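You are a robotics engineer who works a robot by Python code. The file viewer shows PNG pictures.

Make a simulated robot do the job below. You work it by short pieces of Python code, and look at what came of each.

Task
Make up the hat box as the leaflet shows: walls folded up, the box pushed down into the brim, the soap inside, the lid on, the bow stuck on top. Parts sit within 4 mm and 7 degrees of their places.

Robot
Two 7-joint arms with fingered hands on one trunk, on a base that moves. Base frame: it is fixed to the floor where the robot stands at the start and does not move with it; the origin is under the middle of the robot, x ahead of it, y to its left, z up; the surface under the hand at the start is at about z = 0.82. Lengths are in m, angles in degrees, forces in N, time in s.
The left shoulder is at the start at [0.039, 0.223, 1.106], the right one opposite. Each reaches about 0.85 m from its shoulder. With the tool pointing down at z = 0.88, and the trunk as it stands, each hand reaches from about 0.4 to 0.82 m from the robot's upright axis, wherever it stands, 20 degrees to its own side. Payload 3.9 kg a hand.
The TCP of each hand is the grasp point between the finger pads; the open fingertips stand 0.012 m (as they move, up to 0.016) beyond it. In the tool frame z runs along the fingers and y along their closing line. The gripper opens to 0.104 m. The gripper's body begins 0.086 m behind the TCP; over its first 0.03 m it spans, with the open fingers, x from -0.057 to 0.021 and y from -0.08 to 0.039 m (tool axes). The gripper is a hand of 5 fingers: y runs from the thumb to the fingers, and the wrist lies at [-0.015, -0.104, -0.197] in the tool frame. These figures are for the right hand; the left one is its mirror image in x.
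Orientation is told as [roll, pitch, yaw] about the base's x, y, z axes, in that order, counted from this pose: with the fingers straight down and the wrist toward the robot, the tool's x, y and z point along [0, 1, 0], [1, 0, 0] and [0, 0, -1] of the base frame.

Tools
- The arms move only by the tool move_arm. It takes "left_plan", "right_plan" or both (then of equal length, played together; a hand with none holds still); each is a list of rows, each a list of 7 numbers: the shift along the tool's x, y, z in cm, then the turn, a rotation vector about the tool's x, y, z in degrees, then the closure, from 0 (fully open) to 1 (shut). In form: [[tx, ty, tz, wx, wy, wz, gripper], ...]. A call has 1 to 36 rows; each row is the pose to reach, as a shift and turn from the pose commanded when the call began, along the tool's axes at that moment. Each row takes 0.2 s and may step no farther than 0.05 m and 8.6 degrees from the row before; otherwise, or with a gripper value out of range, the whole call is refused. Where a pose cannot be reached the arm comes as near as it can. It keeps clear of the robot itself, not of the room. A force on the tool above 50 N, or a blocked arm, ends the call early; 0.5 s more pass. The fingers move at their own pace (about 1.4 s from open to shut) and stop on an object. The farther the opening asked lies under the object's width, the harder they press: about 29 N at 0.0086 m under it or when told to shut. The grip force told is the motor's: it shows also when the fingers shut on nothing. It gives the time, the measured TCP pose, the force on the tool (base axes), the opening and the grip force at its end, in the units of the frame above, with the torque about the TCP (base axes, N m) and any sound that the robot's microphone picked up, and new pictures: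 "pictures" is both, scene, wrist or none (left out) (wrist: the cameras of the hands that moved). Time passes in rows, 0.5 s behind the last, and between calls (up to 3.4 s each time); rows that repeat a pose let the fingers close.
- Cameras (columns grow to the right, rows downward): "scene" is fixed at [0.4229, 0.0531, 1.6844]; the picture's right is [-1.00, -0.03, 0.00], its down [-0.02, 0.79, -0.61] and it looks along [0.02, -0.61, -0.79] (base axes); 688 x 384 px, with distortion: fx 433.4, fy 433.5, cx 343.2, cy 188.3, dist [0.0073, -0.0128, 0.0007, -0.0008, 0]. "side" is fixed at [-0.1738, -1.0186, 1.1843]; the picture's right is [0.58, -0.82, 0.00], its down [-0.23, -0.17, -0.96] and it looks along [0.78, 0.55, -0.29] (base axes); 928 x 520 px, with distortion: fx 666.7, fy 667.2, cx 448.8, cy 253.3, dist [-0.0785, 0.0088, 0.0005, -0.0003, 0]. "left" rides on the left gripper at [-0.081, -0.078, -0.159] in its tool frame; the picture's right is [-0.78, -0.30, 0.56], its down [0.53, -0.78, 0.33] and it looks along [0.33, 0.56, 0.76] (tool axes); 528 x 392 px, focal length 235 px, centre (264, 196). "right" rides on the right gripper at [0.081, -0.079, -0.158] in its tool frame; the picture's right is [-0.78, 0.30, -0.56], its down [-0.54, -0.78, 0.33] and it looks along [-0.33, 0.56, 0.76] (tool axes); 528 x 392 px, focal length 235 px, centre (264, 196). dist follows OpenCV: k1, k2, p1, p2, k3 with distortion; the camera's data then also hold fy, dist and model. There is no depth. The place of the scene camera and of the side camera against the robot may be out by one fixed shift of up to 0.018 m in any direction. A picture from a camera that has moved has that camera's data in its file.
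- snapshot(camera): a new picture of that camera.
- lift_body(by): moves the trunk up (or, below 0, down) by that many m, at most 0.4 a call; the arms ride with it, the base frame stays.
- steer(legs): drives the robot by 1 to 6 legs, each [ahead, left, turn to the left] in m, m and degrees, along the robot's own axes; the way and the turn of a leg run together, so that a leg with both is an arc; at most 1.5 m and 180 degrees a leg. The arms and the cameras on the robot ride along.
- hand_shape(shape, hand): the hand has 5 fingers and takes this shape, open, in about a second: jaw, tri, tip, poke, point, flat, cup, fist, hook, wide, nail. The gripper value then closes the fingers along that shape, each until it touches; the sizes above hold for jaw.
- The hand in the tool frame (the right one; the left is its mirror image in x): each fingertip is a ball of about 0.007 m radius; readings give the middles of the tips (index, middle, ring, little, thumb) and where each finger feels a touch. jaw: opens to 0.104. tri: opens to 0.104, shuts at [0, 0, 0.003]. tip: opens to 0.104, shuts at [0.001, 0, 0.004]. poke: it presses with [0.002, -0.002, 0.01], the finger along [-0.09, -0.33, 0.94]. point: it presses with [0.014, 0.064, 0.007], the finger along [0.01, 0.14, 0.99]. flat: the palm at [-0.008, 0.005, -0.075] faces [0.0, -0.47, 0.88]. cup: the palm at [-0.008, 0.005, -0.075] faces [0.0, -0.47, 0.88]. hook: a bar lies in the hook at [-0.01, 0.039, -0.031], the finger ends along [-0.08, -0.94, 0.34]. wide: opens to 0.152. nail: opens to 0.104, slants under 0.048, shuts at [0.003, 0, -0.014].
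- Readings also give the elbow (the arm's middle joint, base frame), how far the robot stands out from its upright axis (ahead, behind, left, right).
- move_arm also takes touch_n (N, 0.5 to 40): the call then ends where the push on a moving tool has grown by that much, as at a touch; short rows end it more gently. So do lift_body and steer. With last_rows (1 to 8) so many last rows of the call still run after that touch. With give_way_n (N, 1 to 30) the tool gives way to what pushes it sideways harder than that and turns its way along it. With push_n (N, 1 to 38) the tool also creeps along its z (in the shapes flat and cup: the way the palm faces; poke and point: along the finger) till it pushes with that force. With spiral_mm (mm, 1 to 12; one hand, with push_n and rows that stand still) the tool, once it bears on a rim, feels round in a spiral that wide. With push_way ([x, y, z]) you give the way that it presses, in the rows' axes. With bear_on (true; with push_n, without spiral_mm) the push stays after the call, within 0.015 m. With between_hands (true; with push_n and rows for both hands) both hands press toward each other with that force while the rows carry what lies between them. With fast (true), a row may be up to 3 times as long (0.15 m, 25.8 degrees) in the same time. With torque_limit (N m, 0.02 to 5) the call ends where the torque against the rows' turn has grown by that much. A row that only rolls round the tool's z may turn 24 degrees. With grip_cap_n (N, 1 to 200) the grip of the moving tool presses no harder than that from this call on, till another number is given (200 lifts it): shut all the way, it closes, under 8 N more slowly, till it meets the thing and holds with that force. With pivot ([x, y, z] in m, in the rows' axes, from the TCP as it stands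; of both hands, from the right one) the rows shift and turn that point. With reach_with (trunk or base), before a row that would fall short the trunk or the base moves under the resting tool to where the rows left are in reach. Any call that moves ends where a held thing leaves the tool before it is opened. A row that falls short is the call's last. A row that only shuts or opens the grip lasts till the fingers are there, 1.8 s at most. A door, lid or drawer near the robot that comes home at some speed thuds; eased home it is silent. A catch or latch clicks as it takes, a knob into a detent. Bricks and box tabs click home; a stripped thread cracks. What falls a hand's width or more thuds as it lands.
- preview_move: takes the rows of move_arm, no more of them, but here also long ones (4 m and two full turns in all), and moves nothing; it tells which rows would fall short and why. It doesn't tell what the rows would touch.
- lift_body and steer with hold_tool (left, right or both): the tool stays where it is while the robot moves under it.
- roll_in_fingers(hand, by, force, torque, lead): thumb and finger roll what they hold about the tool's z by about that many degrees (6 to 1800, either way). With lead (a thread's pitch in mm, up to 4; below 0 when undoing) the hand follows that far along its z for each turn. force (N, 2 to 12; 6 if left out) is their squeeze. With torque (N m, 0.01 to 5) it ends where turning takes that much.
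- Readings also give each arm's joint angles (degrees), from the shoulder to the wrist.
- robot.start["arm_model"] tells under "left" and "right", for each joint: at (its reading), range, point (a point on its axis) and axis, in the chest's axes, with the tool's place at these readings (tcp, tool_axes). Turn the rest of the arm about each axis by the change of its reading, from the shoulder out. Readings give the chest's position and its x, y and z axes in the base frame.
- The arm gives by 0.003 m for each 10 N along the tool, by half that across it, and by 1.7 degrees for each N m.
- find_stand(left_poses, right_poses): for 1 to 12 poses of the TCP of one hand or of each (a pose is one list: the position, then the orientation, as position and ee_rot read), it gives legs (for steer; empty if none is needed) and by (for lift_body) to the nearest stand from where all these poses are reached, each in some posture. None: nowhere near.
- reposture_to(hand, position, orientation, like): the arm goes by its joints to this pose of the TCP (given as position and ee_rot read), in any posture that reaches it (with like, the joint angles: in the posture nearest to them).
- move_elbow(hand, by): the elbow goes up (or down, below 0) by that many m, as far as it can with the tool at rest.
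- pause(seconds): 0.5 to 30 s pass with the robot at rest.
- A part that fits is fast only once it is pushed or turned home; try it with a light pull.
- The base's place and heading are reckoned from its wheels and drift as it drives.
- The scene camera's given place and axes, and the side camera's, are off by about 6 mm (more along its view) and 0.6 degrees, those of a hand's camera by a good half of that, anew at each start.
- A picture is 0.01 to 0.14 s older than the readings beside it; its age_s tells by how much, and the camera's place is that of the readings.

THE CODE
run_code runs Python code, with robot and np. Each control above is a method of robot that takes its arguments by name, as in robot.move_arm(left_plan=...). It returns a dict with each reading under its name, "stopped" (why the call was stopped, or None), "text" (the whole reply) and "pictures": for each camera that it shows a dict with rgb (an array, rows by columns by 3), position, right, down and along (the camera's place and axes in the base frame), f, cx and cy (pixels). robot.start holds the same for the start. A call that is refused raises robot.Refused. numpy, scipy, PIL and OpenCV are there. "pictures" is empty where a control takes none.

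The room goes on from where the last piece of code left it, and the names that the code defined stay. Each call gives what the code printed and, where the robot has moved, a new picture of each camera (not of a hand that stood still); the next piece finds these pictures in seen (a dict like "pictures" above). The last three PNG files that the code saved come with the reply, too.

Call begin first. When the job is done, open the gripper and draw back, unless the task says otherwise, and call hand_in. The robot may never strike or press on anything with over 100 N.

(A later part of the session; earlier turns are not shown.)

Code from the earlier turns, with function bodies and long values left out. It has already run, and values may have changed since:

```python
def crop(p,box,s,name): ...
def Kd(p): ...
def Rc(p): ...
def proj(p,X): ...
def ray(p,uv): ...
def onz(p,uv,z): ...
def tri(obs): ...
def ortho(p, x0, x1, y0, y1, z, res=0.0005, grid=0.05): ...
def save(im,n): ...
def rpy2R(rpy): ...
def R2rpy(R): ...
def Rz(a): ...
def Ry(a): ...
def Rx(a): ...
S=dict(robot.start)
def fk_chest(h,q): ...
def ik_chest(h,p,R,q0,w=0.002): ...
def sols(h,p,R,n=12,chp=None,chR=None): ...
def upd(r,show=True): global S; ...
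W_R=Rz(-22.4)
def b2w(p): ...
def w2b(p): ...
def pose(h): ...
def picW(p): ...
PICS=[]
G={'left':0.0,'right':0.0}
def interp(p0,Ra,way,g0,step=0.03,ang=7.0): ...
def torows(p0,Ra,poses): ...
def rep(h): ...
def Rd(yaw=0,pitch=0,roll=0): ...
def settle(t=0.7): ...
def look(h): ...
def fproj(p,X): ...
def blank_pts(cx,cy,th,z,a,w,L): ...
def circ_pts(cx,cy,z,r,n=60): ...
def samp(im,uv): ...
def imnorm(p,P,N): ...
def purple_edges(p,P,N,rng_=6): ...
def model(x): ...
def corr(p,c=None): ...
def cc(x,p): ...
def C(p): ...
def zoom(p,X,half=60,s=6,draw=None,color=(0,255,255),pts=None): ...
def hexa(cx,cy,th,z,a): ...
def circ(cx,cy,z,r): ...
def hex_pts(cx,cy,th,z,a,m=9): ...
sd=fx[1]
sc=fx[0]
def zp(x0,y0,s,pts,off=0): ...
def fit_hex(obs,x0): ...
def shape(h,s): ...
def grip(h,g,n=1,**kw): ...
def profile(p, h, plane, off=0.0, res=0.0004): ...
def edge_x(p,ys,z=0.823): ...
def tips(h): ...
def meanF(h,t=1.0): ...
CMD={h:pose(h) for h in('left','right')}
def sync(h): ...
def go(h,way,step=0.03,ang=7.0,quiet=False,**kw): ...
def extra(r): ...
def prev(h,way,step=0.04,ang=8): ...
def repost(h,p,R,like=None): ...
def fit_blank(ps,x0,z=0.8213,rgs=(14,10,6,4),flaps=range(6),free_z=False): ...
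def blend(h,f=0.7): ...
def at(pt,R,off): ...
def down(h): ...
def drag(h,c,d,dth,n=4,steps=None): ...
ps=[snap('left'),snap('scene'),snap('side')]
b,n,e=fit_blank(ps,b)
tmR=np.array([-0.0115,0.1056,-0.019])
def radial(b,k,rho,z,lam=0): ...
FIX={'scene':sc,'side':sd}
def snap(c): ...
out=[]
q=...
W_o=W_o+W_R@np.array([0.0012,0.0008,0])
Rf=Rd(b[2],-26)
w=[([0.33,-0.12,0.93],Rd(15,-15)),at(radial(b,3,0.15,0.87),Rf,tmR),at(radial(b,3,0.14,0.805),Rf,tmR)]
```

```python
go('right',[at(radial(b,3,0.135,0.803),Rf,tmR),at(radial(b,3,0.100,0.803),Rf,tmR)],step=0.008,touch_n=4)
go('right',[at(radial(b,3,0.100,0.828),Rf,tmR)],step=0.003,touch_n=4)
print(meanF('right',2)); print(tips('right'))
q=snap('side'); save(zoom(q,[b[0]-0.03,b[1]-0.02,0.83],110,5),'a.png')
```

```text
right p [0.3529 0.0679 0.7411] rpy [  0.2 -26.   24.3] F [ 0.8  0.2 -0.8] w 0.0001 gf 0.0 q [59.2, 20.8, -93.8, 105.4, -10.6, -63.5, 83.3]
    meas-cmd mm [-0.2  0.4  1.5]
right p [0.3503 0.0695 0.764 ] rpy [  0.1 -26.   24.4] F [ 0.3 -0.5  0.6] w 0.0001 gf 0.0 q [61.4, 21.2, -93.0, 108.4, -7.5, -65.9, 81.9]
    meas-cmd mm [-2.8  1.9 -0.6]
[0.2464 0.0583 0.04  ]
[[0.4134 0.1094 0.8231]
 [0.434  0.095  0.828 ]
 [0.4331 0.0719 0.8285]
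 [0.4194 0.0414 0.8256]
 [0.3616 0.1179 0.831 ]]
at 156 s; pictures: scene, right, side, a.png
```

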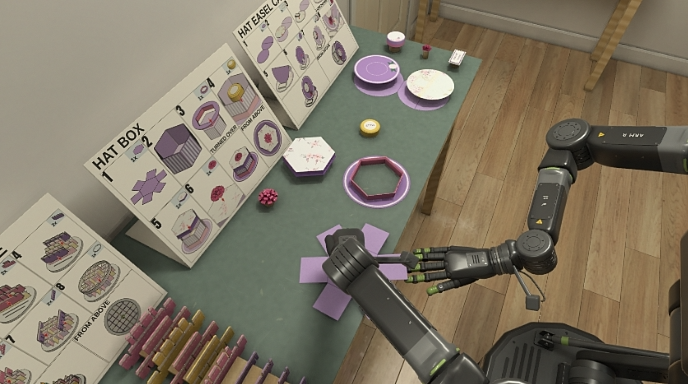

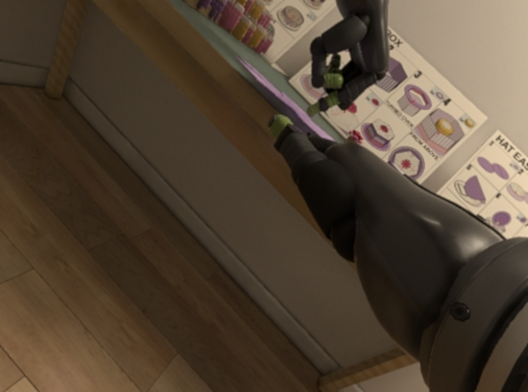

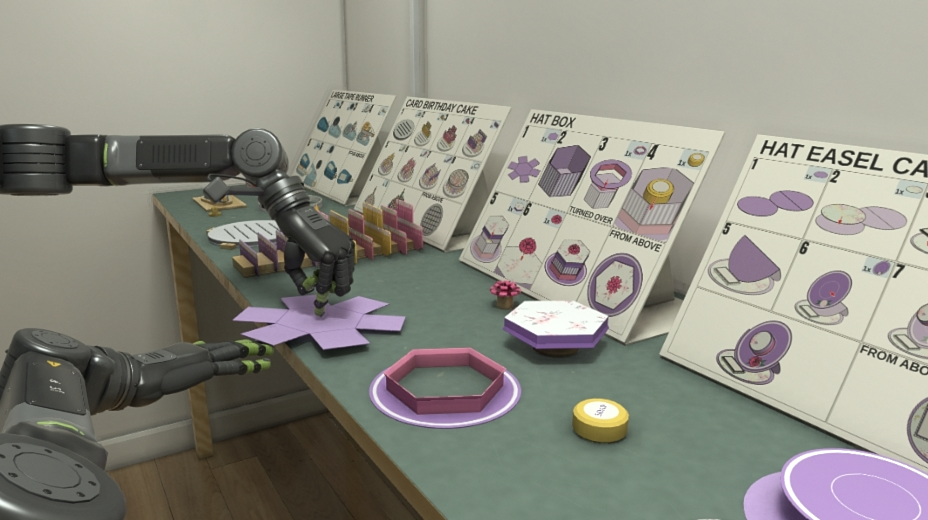

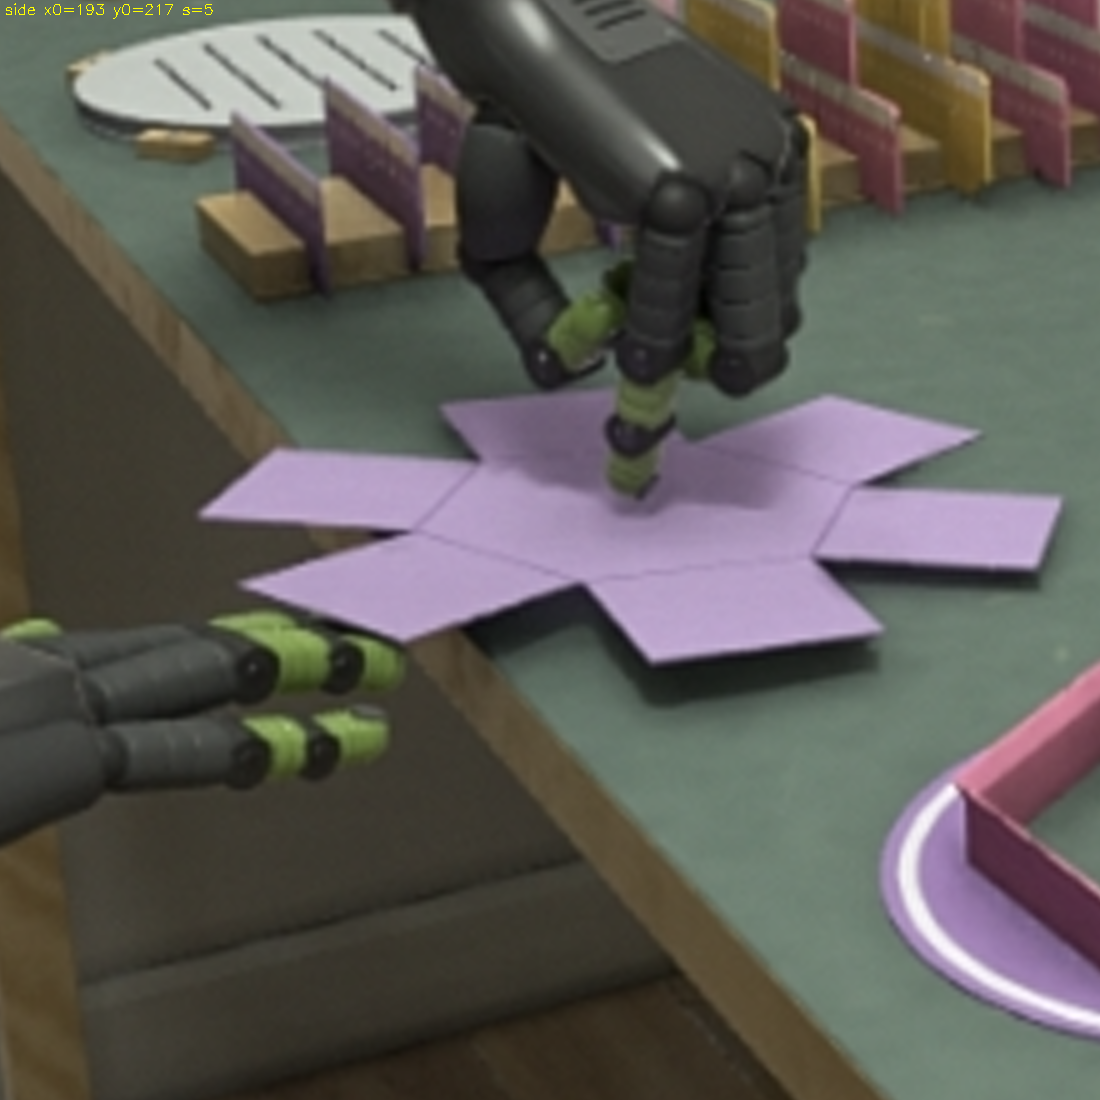

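```python
go('right',[at(radial(b,3,0.100,0.806),Rf,tmR)],step=0.004)
def hold(h,n=5):
    p,R=CMD[h]
    r=go(h,[([p[0],p[1],0.825],None)],step=0.001,touch_n=2.5,quiet=True)
    r=upd(robot.move_arm(**{h+'_plan':[[0,0,0,0,0,0,G[h]]]*6},push_n=n,push_way=down(h),bear_on=True)); extra(r); rep(h)
    CMD[h]=(np.r_[CMD[h][0][:2],pose(h)[0][2]-0.001],CMD[h][1])
hold('left')
b,n,e=fit_blank([snap('left'),snap('side')],b); print(b,n,e)
def arc(b,k,phi,s=0.045,off=0.0085):
    f=np.radians(phi); return radial(b,k,0.054+s*np.cos(f)+off*np.sin(f),0.8213+s*np.sin(f)-off*np.cos(f))
F0=meanF('right',3); print('F0',F0)
go('right',[at(arc(b,3,ph),Rf,tmR) for ph in range(0,46,5)],step=0.005,touch_n=6)
print(meanF('right',3)-F0)
q=snap('side'); save(zoom(q,[b[0]-0.03,b[1]-0.02,0.84],110,5),'a.png')
```

```text
right p [0.3484 0.0685 0.7434] rpy [  0.1 -26.   24.4] F [ 0.3 -0.1  0.4] w 0.0001 gf 0.0 q [60.0, 20.8, -94.6, 105.9, -10.3, -64.1, 84.0]
    meas-cmd mm [-4.8  1.   0.8]
STOPPED: stopped in row 16 (left hand): the force on the tool changed by as much as was asked; the commanded pose now lies on the row's line, as far along as the tool got
  >> left_touch: [[-0.0051, 0.0033, 0.011], -, -, -, -]
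  >> left_mean force: [-0.04, -0.47, 3.84] | left_still pressing with: 5 | left_touch: [[-0.0054, 0.0022, 0.0107], -, -, -, -] | right_mean force: [0.05, 0.05, -0.14]
left p [0.5283 0.1339 0.831 ] rpy [  0.1  -0.2 -62. ] F [ 0.8 -0.9  6.2] w 0.0 gf 0.0 q [82.7, 25.9, -77.1, 53.4, 100.5, -59.1, -42.7]
[ 0.5308  0.1357 24.3454] 115 0.40928767646885833
F0 [0.0587 0.2513 0.    ]
  >> left_still pressing with: 5 | left_touch: [[-0.0069, -0.007, 0.0075], -, -, -, -]
right p [0.3602 0.0744 0.7844] rpy [  0.2 -26.   24.3] F [ 0.6 -0.1 -0.4] w 0.0001 gf 0.0 q [64.3, 20.2, -92.3, 108.5, -3.9, -66.7, 81.0]
    meas-cmd mm [-3.3  1.8  0.7]
[-0.0923 -0.4058 -0.14  ]
at 172 s; pictures: scene, right, left, side, a.png
```

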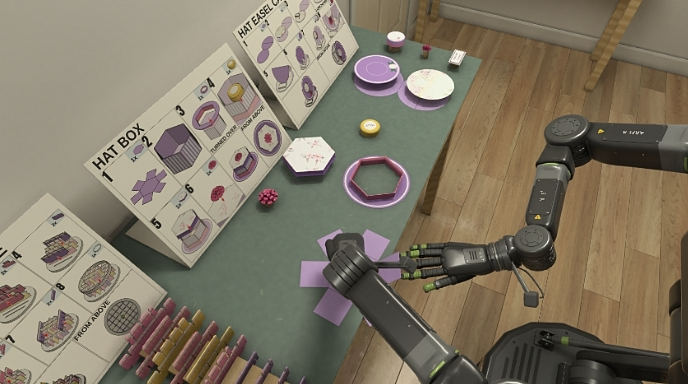

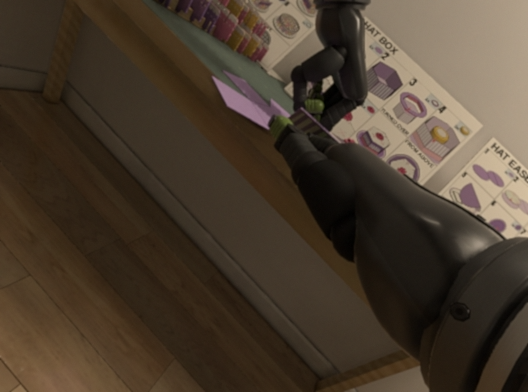

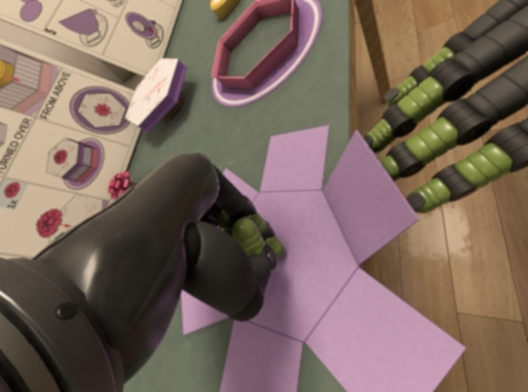

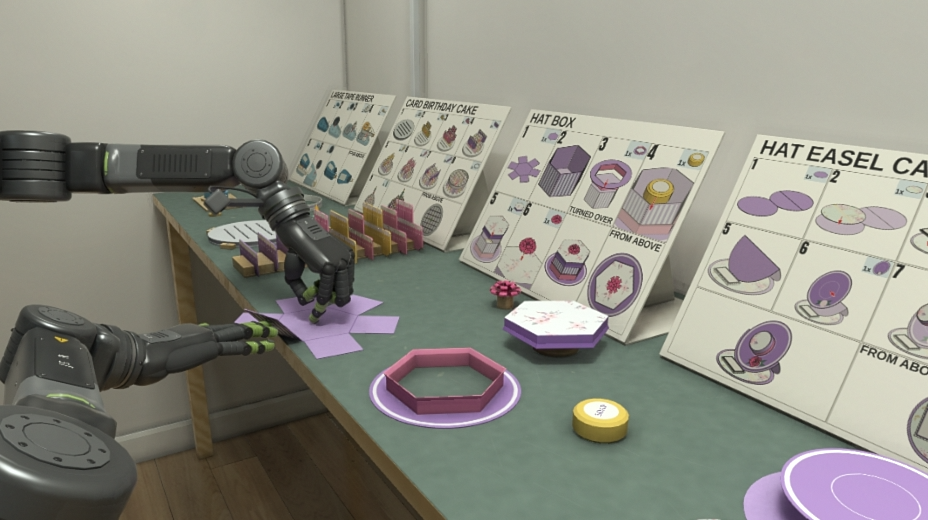

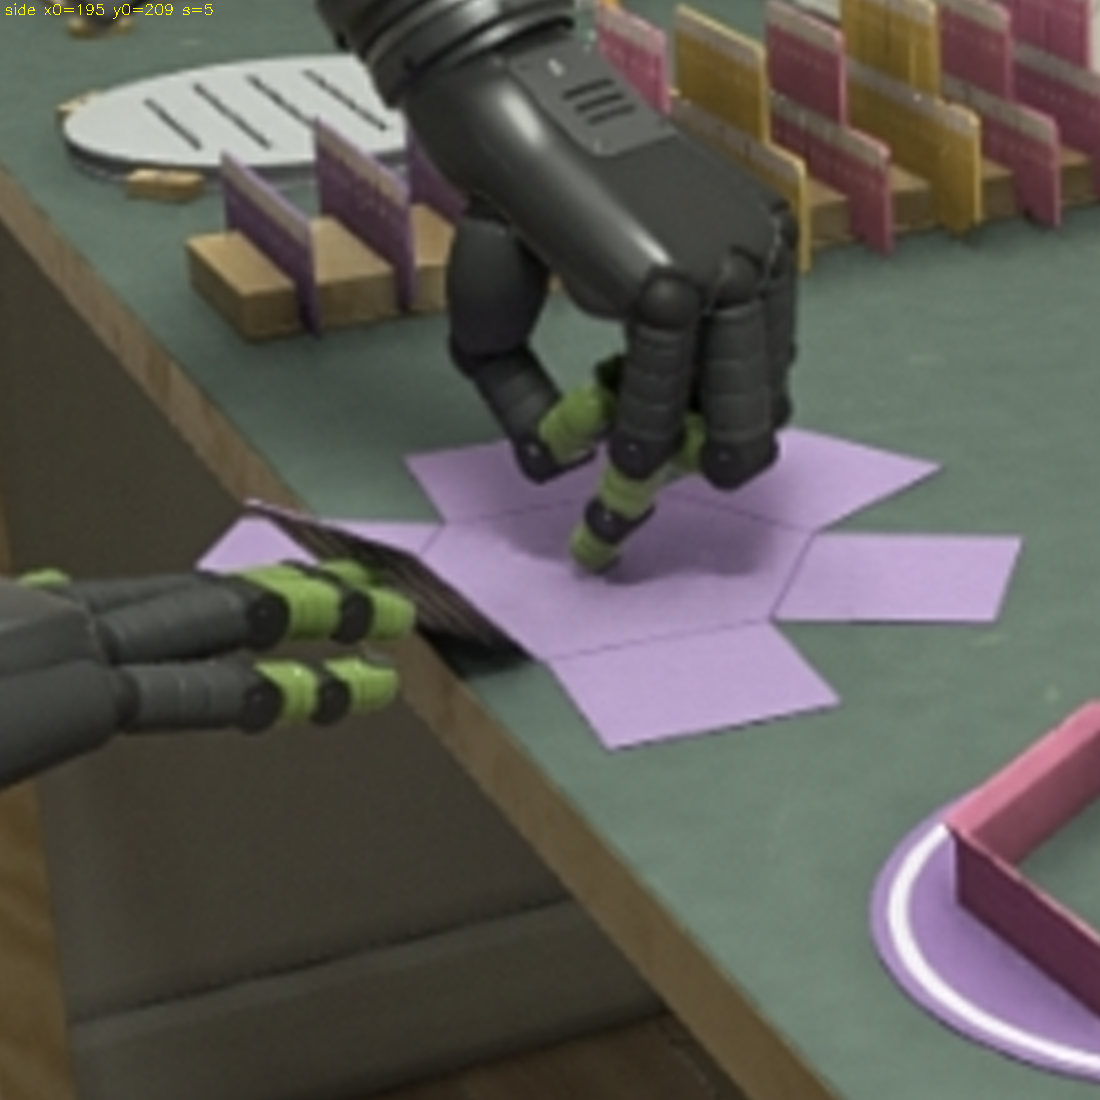

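```python
def box_polys(b,ang,z=0.8213,Rt=None):
    out=[]; c=np.array([b[0],b[1],z])
    for k in range(6):
        t=np.radians(b[2]+60*k); n=np.array([np.cos(t),np.sin(t),0]); s_=np.array([-n[1],n[0],0]); f=np.radians(ang[k])
        u=n*np.cos(f)+np.array([0,0,np.sin(f)]); h=n*0.0541; w=0.0305; L=0.0603
        P=np.array([h-s_*w,h-s_*w+u*L,h+s_*w+u*L,h+s_*w,h-s_*w])
        if Rt is not None: P=P@Rt.T
        out.append(c+P)
    return out
rep('left'); print(S['left_fingertips'])
pl,psd=snap('left'),snap('side')
b1,n,e=fit_blank([pl,psd],b+[-0.005,0.009,0],flaps=[0,1,2,4,5]); print(b1,n,e,b1-b)
settle(2); pl,psd=snap('left'),snap('side'); print(S['left_fingertips'][0])
b1,n,e=fit_blank([pl,psd],b1,flaps=[0,1,2,4,5]); print(b1,n,e,b1-b)
ang=[0,0,0,42,0,0]
save(np.hstack([zoom(psd,[b1[0]-0.02,b1[1]-0.02,0.84],100,3.8,box_polys(b1,ang)),zoom(pl,[b1[0]-0.03,b1[1],0.84],152,2.5,box_polys(b1,ang))]),'a.png')
```

```text
left p [0.5277 0.1346 0.8285] rpy [  0.1  -0.1 -62. ] F [-0.5  0.7  5.8] w 0.0 gf 0.1 q [82.4, 25.7, -77.1, 53.1, 100.4, -59.1, -43.0]
[[-0.0032, -0.0064, -0.0017], [0.0095, -0.003, -0.0472], [0.0253, -0.0069, -0.055], [0.0372, -0.0082, -0.062], [-0.0062, -0.0027, -0.0414]]
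[ 0.5246  0.1438 24.3204] 104 0.2642730885975187 [-0.0062  0.0081 -0.025 ]
[-0.0041, -0.0077, -0.0004]
[ 0.5247  0.1438 24.3133] 105 0.2738482478021436 [-0.0061  0.0081 -0.0321]
at 174 s; pictures: scene, side, a.png
```

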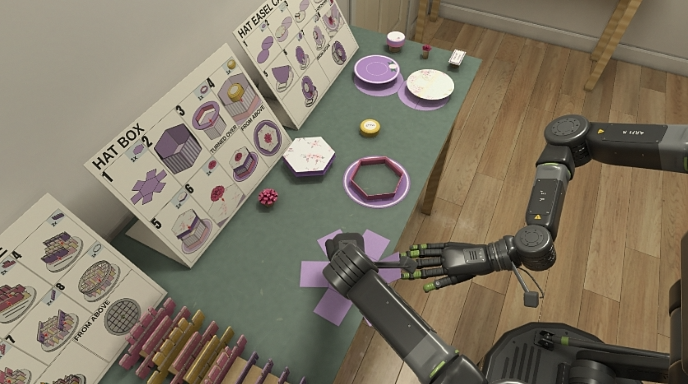

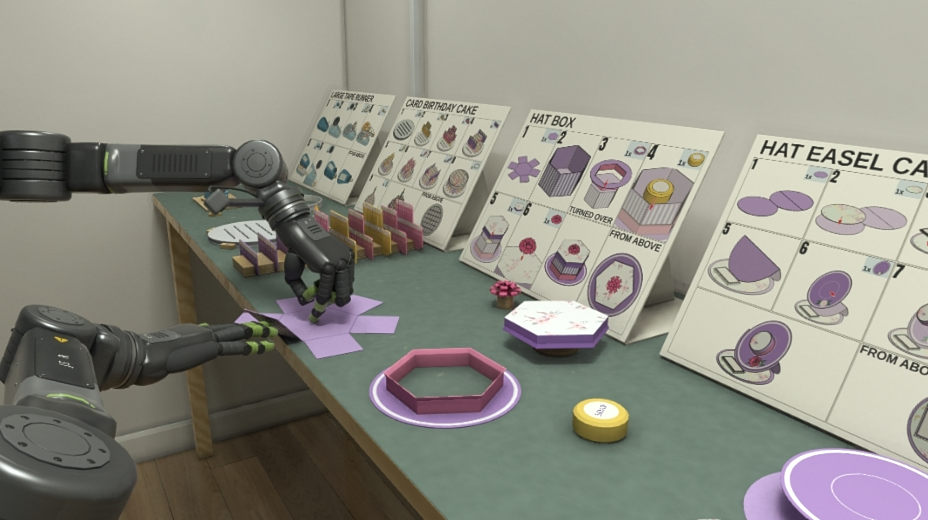

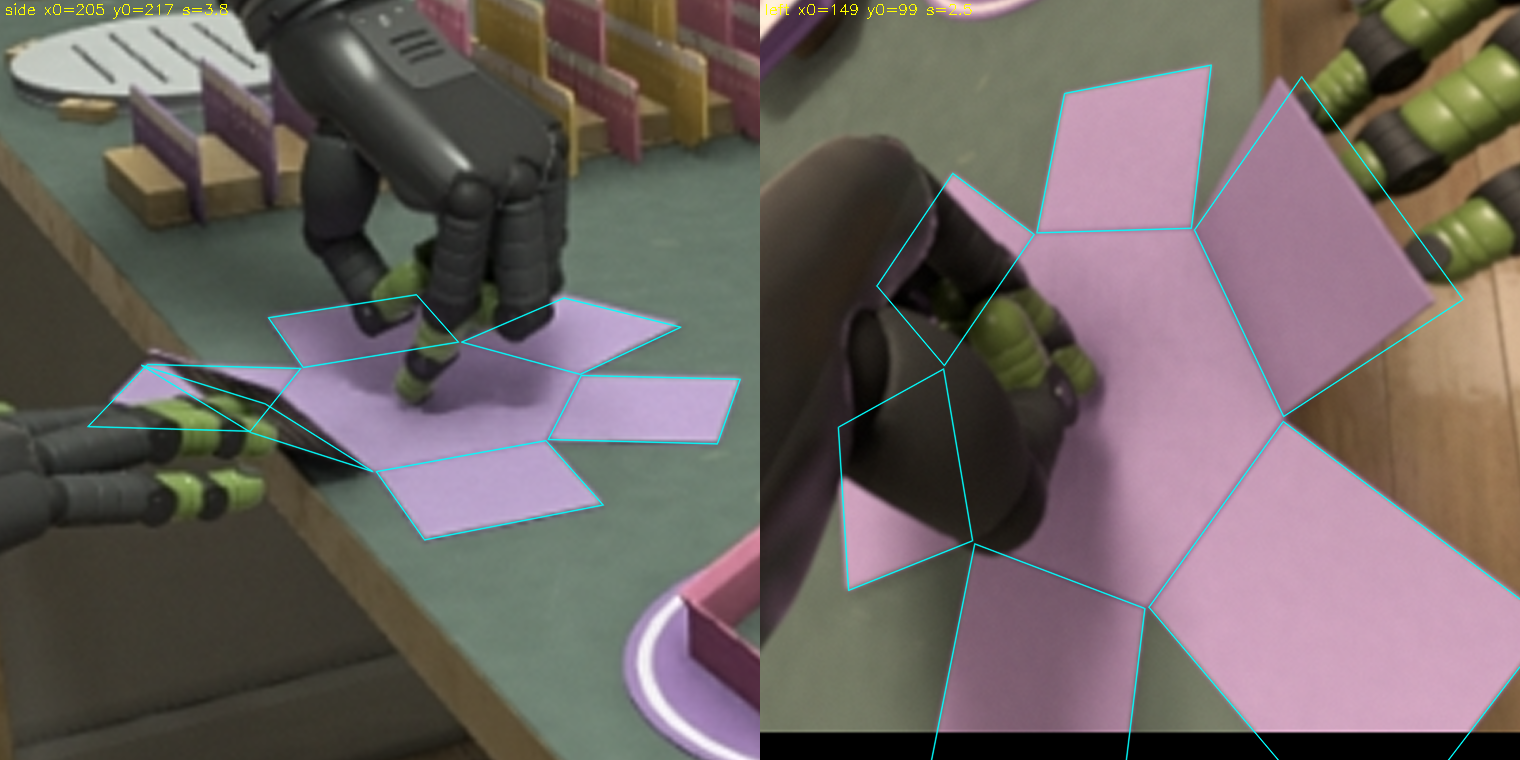

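```python
b=b1; blend('right')
def wall_angle(p,b,k,uv,z=0.8213):
    # angle from a picture point of either top corner
    best=[]
    for ph in np.arange(-10,130,0.25):
        a=[0]*6; a[k]=ph; P=box_polys(b,a,z)[k][1:3]; best.append((np.linalg.norm(fproj(C(p),P)-uv,axis=1).min(),ph))
    return min(best)
go('right',[at(arc(b,3,ph),Rf,tmR) for ph in range(50,93,6)],step=0.005,touch_n=6)
print(meanF('right',3)-F0)
pl,psd=snap('left'),snap('side'); ang=[0,0,0,92,0,0]
save(np.hstack([zoom(psd,[b[0]-0.02,b[1]-0.02,0.84],100,3.8,box_polys(b,ang)),zoom(pl,[b[0]-0.03,b[1],0.84],152,2.5,box_polys(b,ang))]),'a.png')
go('right',[at(radial(b,3,0.125,0.868),Rf,tmR)],step=0.005); settle(2)
pl,psd=snap('left'),snap('side'); ang=[0,0,0,70,0,0]
save(np.hstack([zoom(psd,[b[0]-0.02,b[1]-0.02,0.84],100,3.8,box_polys(b,ang)),zoom(pl,[b[0]-0.03,b[1],0.84],152,2.5,box_polys(b,ang))]),'b.png')
```

```text
>> left_still pressing with: 5 | left_touch: [[-0.0066, -0.0062, 0.0081], -, -, -, -]
right p [0.3839 0.0917 0.8043] rpy [  0.2 -26.   24.4] F [-0.8  0.4  0. ] w 0.0001 gf 0.2 q [66.9, 17.0, -89.7, 104.2, 0.6, -65.5, 78.2]
    meas-cmd mm [-1.6 -1.8  1.1]
[ 0.024  -0.1632 -0.11  ]
  >> left_still pressing with: 5 | left_touch: [[-0.0043, 0.006, 0.0117], -, -, -, -]
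right p [0.3255 0.0675 0.8037] rpy [  0.2 -26.1  24.4] F [ 0.1 -0.4  0. ] w 0.0001 gf 0.1 q [64.0, 21.9, -92.2, 117.2, -4.1, -73.7, 80.4]
    meas-cmd mm [-1.6  0.3 -0.9]
at 184 s; pictures: scene, right, side, a.png, b.png
```

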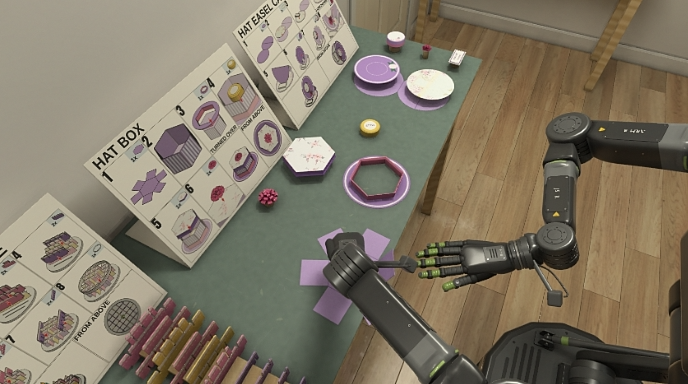

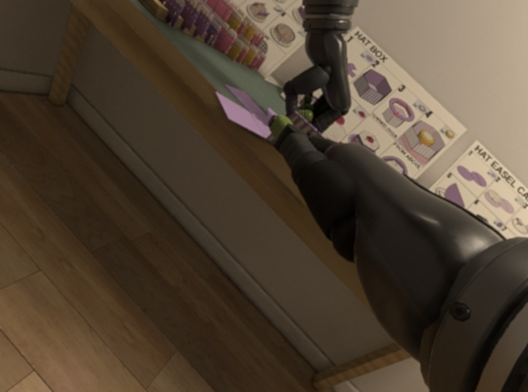

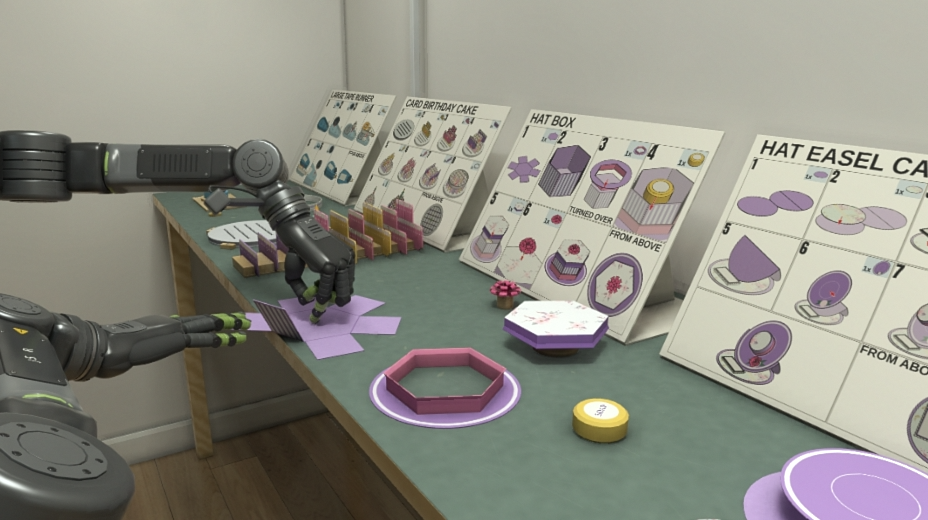

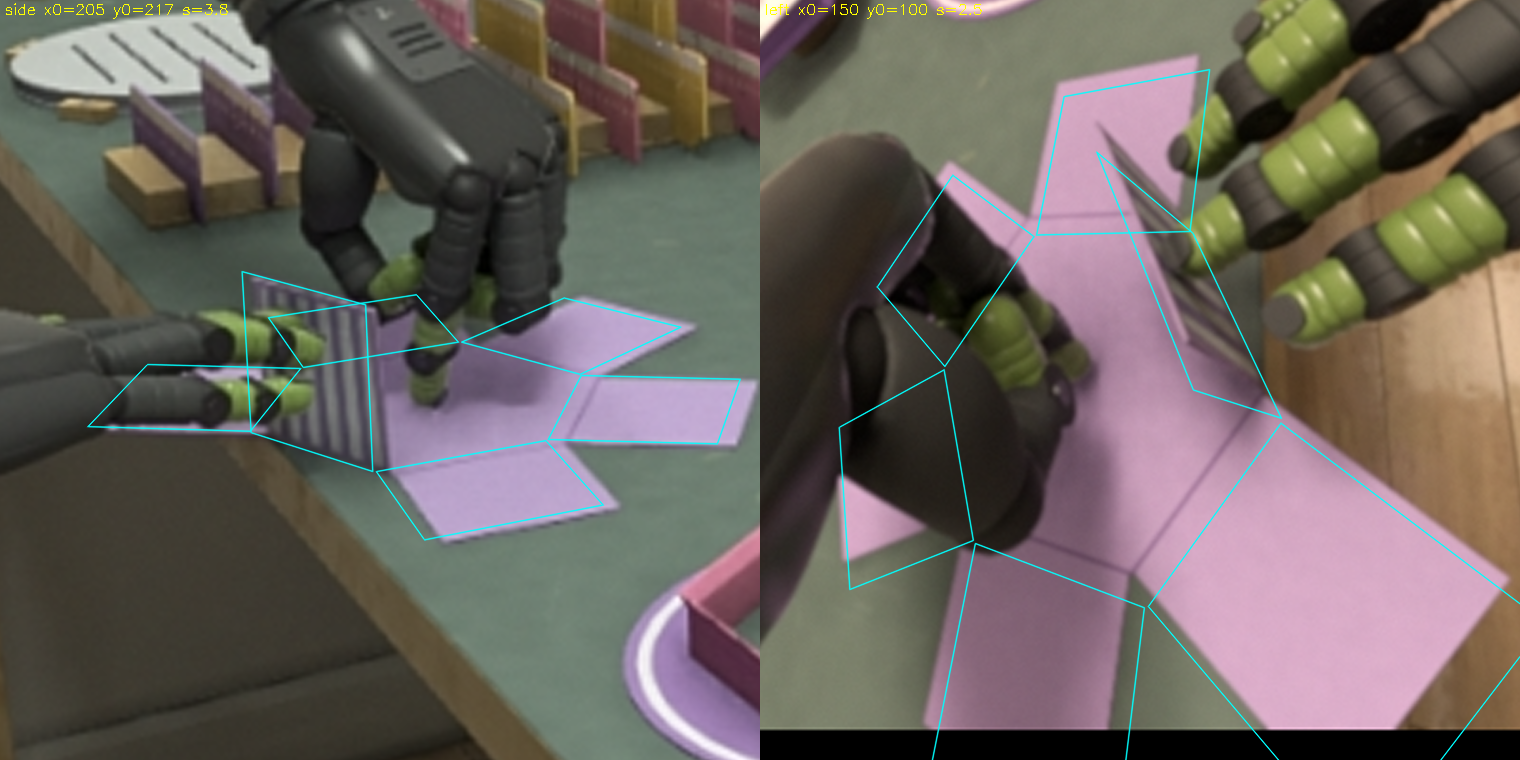

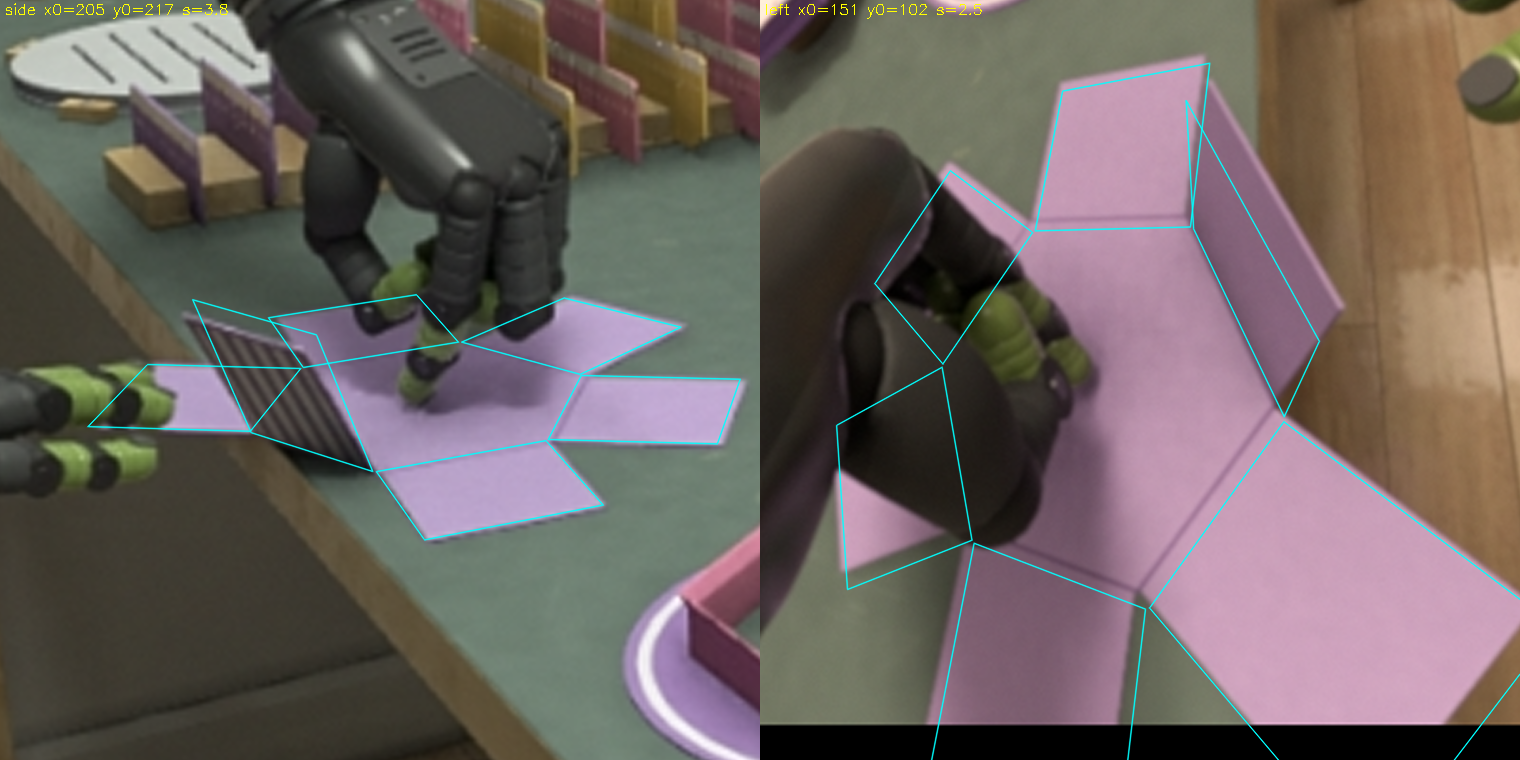

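```python
r=upd(robot.move_arm(left_plan=[[0,0,0,0,0,0,0]]*10,push_n=3,push_way=down('left'),bear_on=True)); extra(r)
for i in range(3):
    settle(1); pl,psd=snap('left'),snap('side')
    print(S['left_fingertips'][0],pose('left')[0],fit_blank([pl],b,flaps=[0,1,2,4,5])[0],fit_blank([psd],b,flaps=[0,1,4,5])[0])
b=fit_blank([pl,psd],b,flaps=[0,1,2,4,5])[0]
blend('right')
go('right',[at(arc(b,3,ph),Rf,tmR) for ph in (50,60,70,80,90,97,104,110,112)],step=0.005,touch_n=6)
print(meanF('right',2)-F0)
pl,psd=snap('left'),snap('side'); b=fit_blank([pl,psd],b,flaps=[0,1,2,4,5])[0]; print(b); ang=[0,0,0,112,0,0]
save(np.hstack([zoom(psd,[b[0]-0.02,b[1]-0.02,0.84],100,3.8,box_polys(b,ang)),zoom(pl,[b[0]-0.03,b[1],0.84],152,2.5,box_polys(b,ang))]),'a.png')
go('right',[at(radial(b,3,0.125,0.868),Rf,tmR)],step=0.005); settle(2)
pl,psd=snap('left'),snap('side'); b=fit_blank([pl,psd],b,flaps=[0,1,2,4,5])[0]; print(b); ang=[0,0,0,82,0,0]
save(np.hstack([zoom(psd,[b[0]-0.02,b[1]-0.02,0.84],100,3.8,box_polys(b,ang)),zoom(pl,[b[0]-0.03,b[1],0.84],152,2.5,box_polys(b,ang))]),'b.png')
```

```text
>> left_mean force: [0.08, -0.64, 2.8] | left_still pressing with: 3 | left_touch: [[-0.0067, -0.0075, 0.0064], -, -, -, -] | right_mean force: [0.03, 0.09, -0.12]
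[-0.0037, -0.0088, -0.0008] [0.5277 0.1351 0.827 ] [ 0.5258  0.1432 24.2101] [ 0.5252  0.1439 24.0714]
[-0.0033, -0.0086, -0.0011] [0.5277 0.1351 0.827 ] [ 0.5253  0.1434 24.1912] [ 0.5246  0.1446 24.1199]
[-0.0035, -0.0085, -0.0007] [0.5276 0.1336 0.8286] [ 0.5257  0.1432 23.942 ] [ 0.5252  0.144  23.8236]
  >> left_still pressing with: 3 | left_touch: [[-0.007, -0.0062, 0.0084], -, -, -, -]
right p [0.4016 0.099  0.8029] rpy [  0.2 -26.1  24.5] F [ 0.1 -0.3  0.6] w 0.0001 gf 0.0 q [68.2, 15.3, -90.0, 99.9, 1.6, -62.8, 78.4]
    meas-cmd mm [ 0.8 -1.   0.1]
[-0.2942 -0.0996 -0.18  ]
[ 0.5248  0.1421 23.7634]
  >> left_still pressing with: 3 | left_touch: [[-0.0067, -0.0066, 0.0076], -, -, -, -]
right p [0.3248 0.0665 0.8054] rpy [  0.2 -26.1  24.2] F [ 0.6 -0.8 -0.2] w 0.0001 gf 0.1 q [63.7, 21.8, -91.8, 117.2, -4.1, -73.9, 79.9]
    meas-cmd mm [-1.9  0.   0.8]
[ 0.5249  0.1416 23.6771]
at 203 s; pictures: scene, side, a.png, b.png
```

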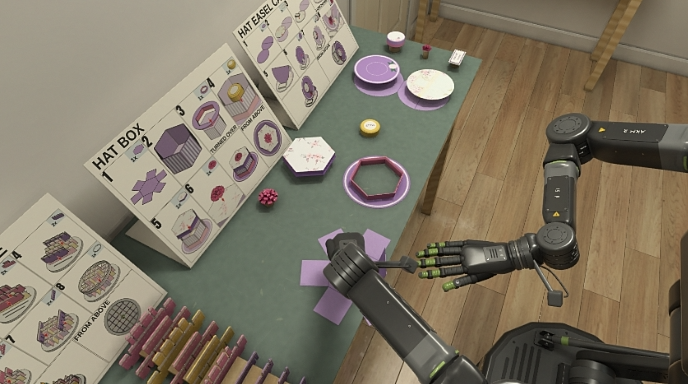

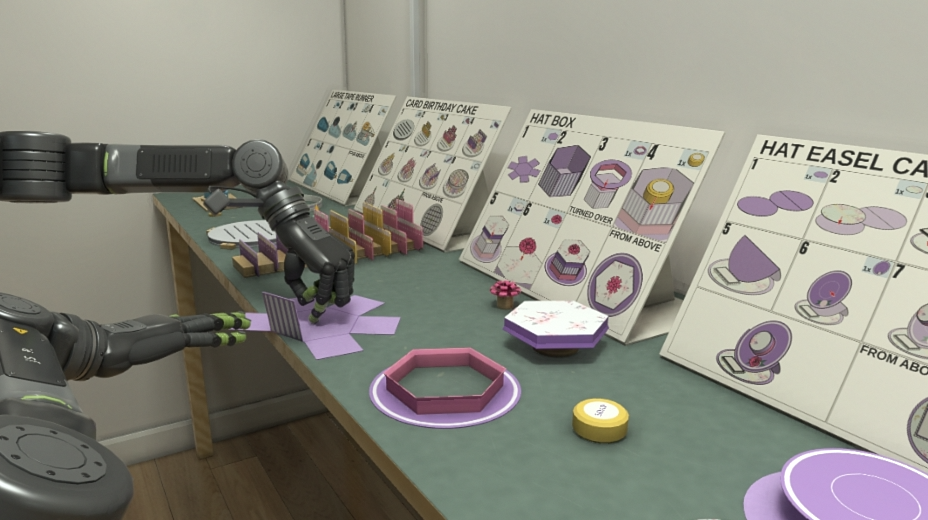

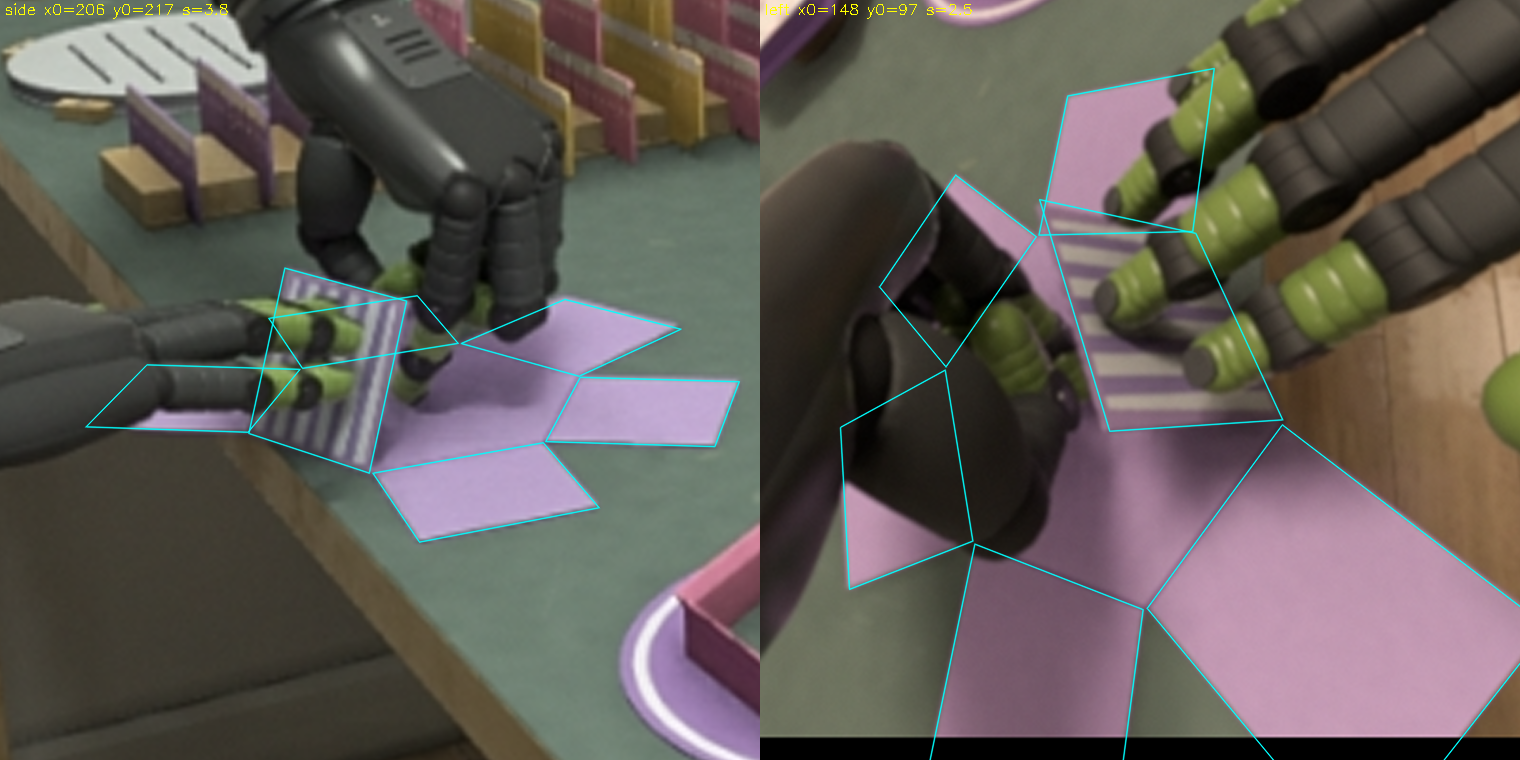

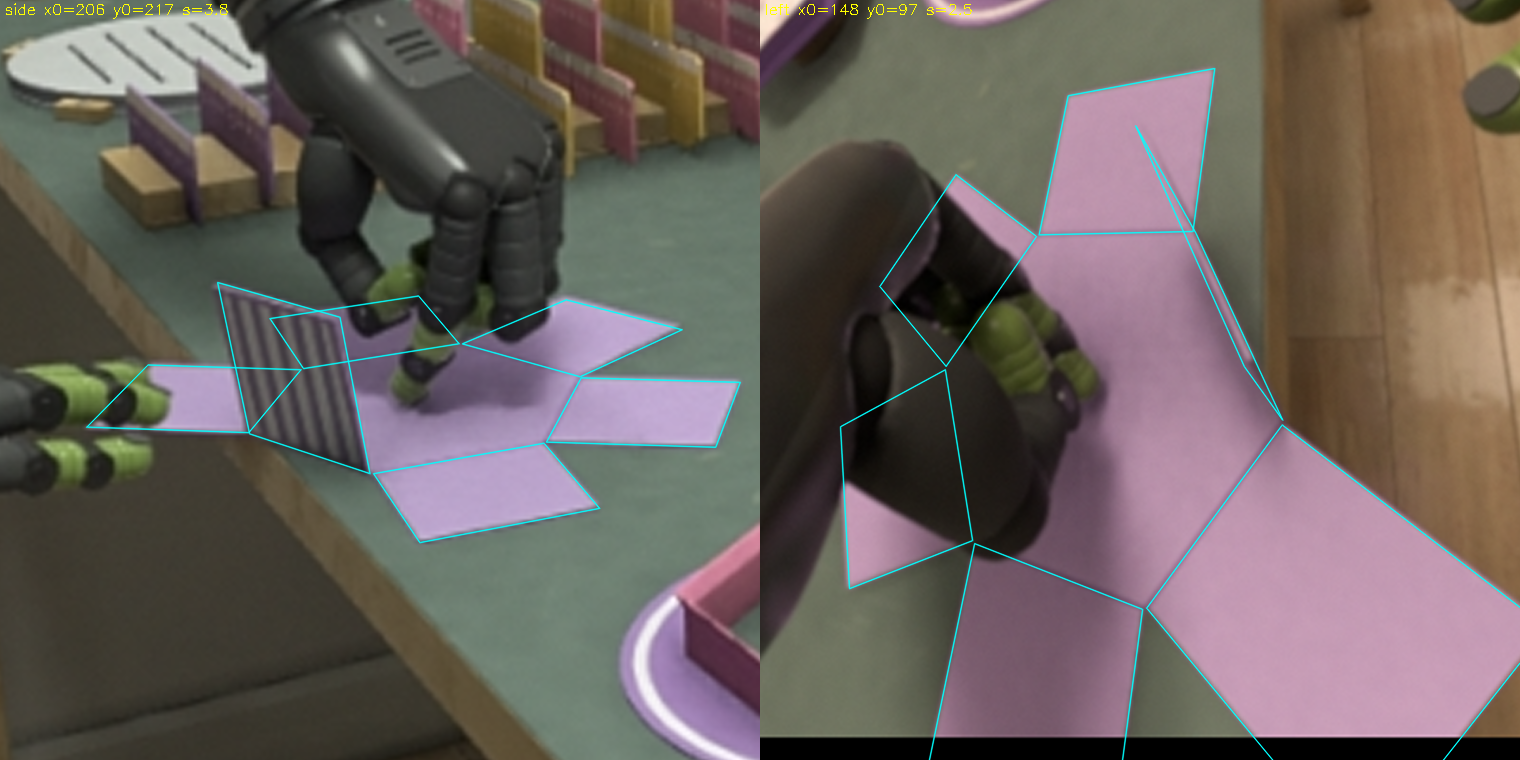

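```python
go('right',[at(arc(b,3,ph),Rf,tmR) for ph in (70,85,95,105,112,116,118.5)],step=0.005,touch_n=4); settle(1)
pl,psd=snap('left'),snap('side'); b=fit_blank([pl,psd],b,flaps=[0,1,2,4,5])[0]; print(b); ang=[0,0,0,119,0,0]
save(np.hstack([zoom(psd,[b[0]-0.02,b[1]-0.02,0.84],100,3.8,box_polys(b,ang)),zoom(pl,[b[0]-0.03,b[1],0.84],152,2.5,box_polys(b,ang))]),'a.png')
go('right',[at(radial(b,3,0.10,0.868),Rf,tmR)],step=0.005); go('right',[at(radial(b,3,0.20,0.85,0.05),Rf,tmR)],step=0.02)
sync('left'); p,R=CMD['left']; CMD['left']=(p,Rd(-62))
go('left',[(p+[0,0,0.012],None)],step=0.003); go('left',[(p+[0,0,0.10],None)],step=0.02); blend('left')
pl,psd=snap('left'),snap('side'); b=fit_blank([pl,psd],b,flaps=[0,1,2,4,5])[0]; print(b); ang=[0,0,0,86,0,0]
save(np.hstack([zoom(psd,[b[0]-0.02,b[1]-0.02,0.84],100,3.8,box_polys(b,ang)),zoom(pl,[b[0]-0.03,b[1],0.84],152,2.5,box_polys(b,ang))]),'b.png')
```

```text
>> left_still pressing with: 3 | left_touch: [[-0.0056, -0.0049, 0.0086], -, -, -, -]
right p [0.4051 0.1006 0.8012] rpy [  0.2 -26.   24.4] F [-0.7 -0.2  0.8] w 0.0001 gf 0.0 q [68.0, 15.2, -89.6, 99.2, 1.7, -62.3, 77.9]
    meas-cmd mm [ 0.4  0.3 -0.3]
[ 0.5254  0.1417 23.8499]
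  >> left_still pressing with: 3 | left_touch: [[-0.0064, -0.0064, 0.0082], -, -, -, -]
right p [0.3501 0.0759 0.8063] rpy [  0.3 -25.9  24.3] F [-0.5 -0.3  0.5] w 0.0001 gf 0.0 q [65.4, 20.4, -90.8, 112.4, -1.8, -70.4, 79.3]
    meas-cmd mm [-0.3 -0.1  1.7]
  >> left_still pressing with: 3 | left_touch: [[-0.0074, -0.0058, 0.0081], -, -, -, -]
right p [ 0.2786 -0.0103  0.7865] rpy [  0.3 -25.9  24.3] F [ 0.5 -0.5  0. ] w 0.0001 gf 0.1 q [59.2, 36.6, -95.9, 130.0, -12.5, -72.4, 82.8]
    meas-cmd mm [-0.5 -0.1 -0.1]
left p [0.5265 0.1329 0.839 ] rpy [  0.1   0.  -62. ] F [ 0.2 -0.2  0.1] w 0.0 gf 0.2 q [83.1, 26.2, -76.4, 54.5, 99.6, -60.1, -41.5]
    meas-cmd mm [ 0.5 -1.1 -3. ]
left p [0.5275 0.1334 0.9295] rpy [  0.1   0.  -62. ] F [-0.6  0.3  0.3] w 0.0 gf 0.1 q [91.1, 26.6, -75.1, 55.5, 100.7, -67.6, -37.2]
    meas-cmd mm [ 1.5 -0.6 -0.5]
[ 0.5258  0.1388 23.9139]
at 217 s; pictures: scene, right, left, side, a.png, b.png
```

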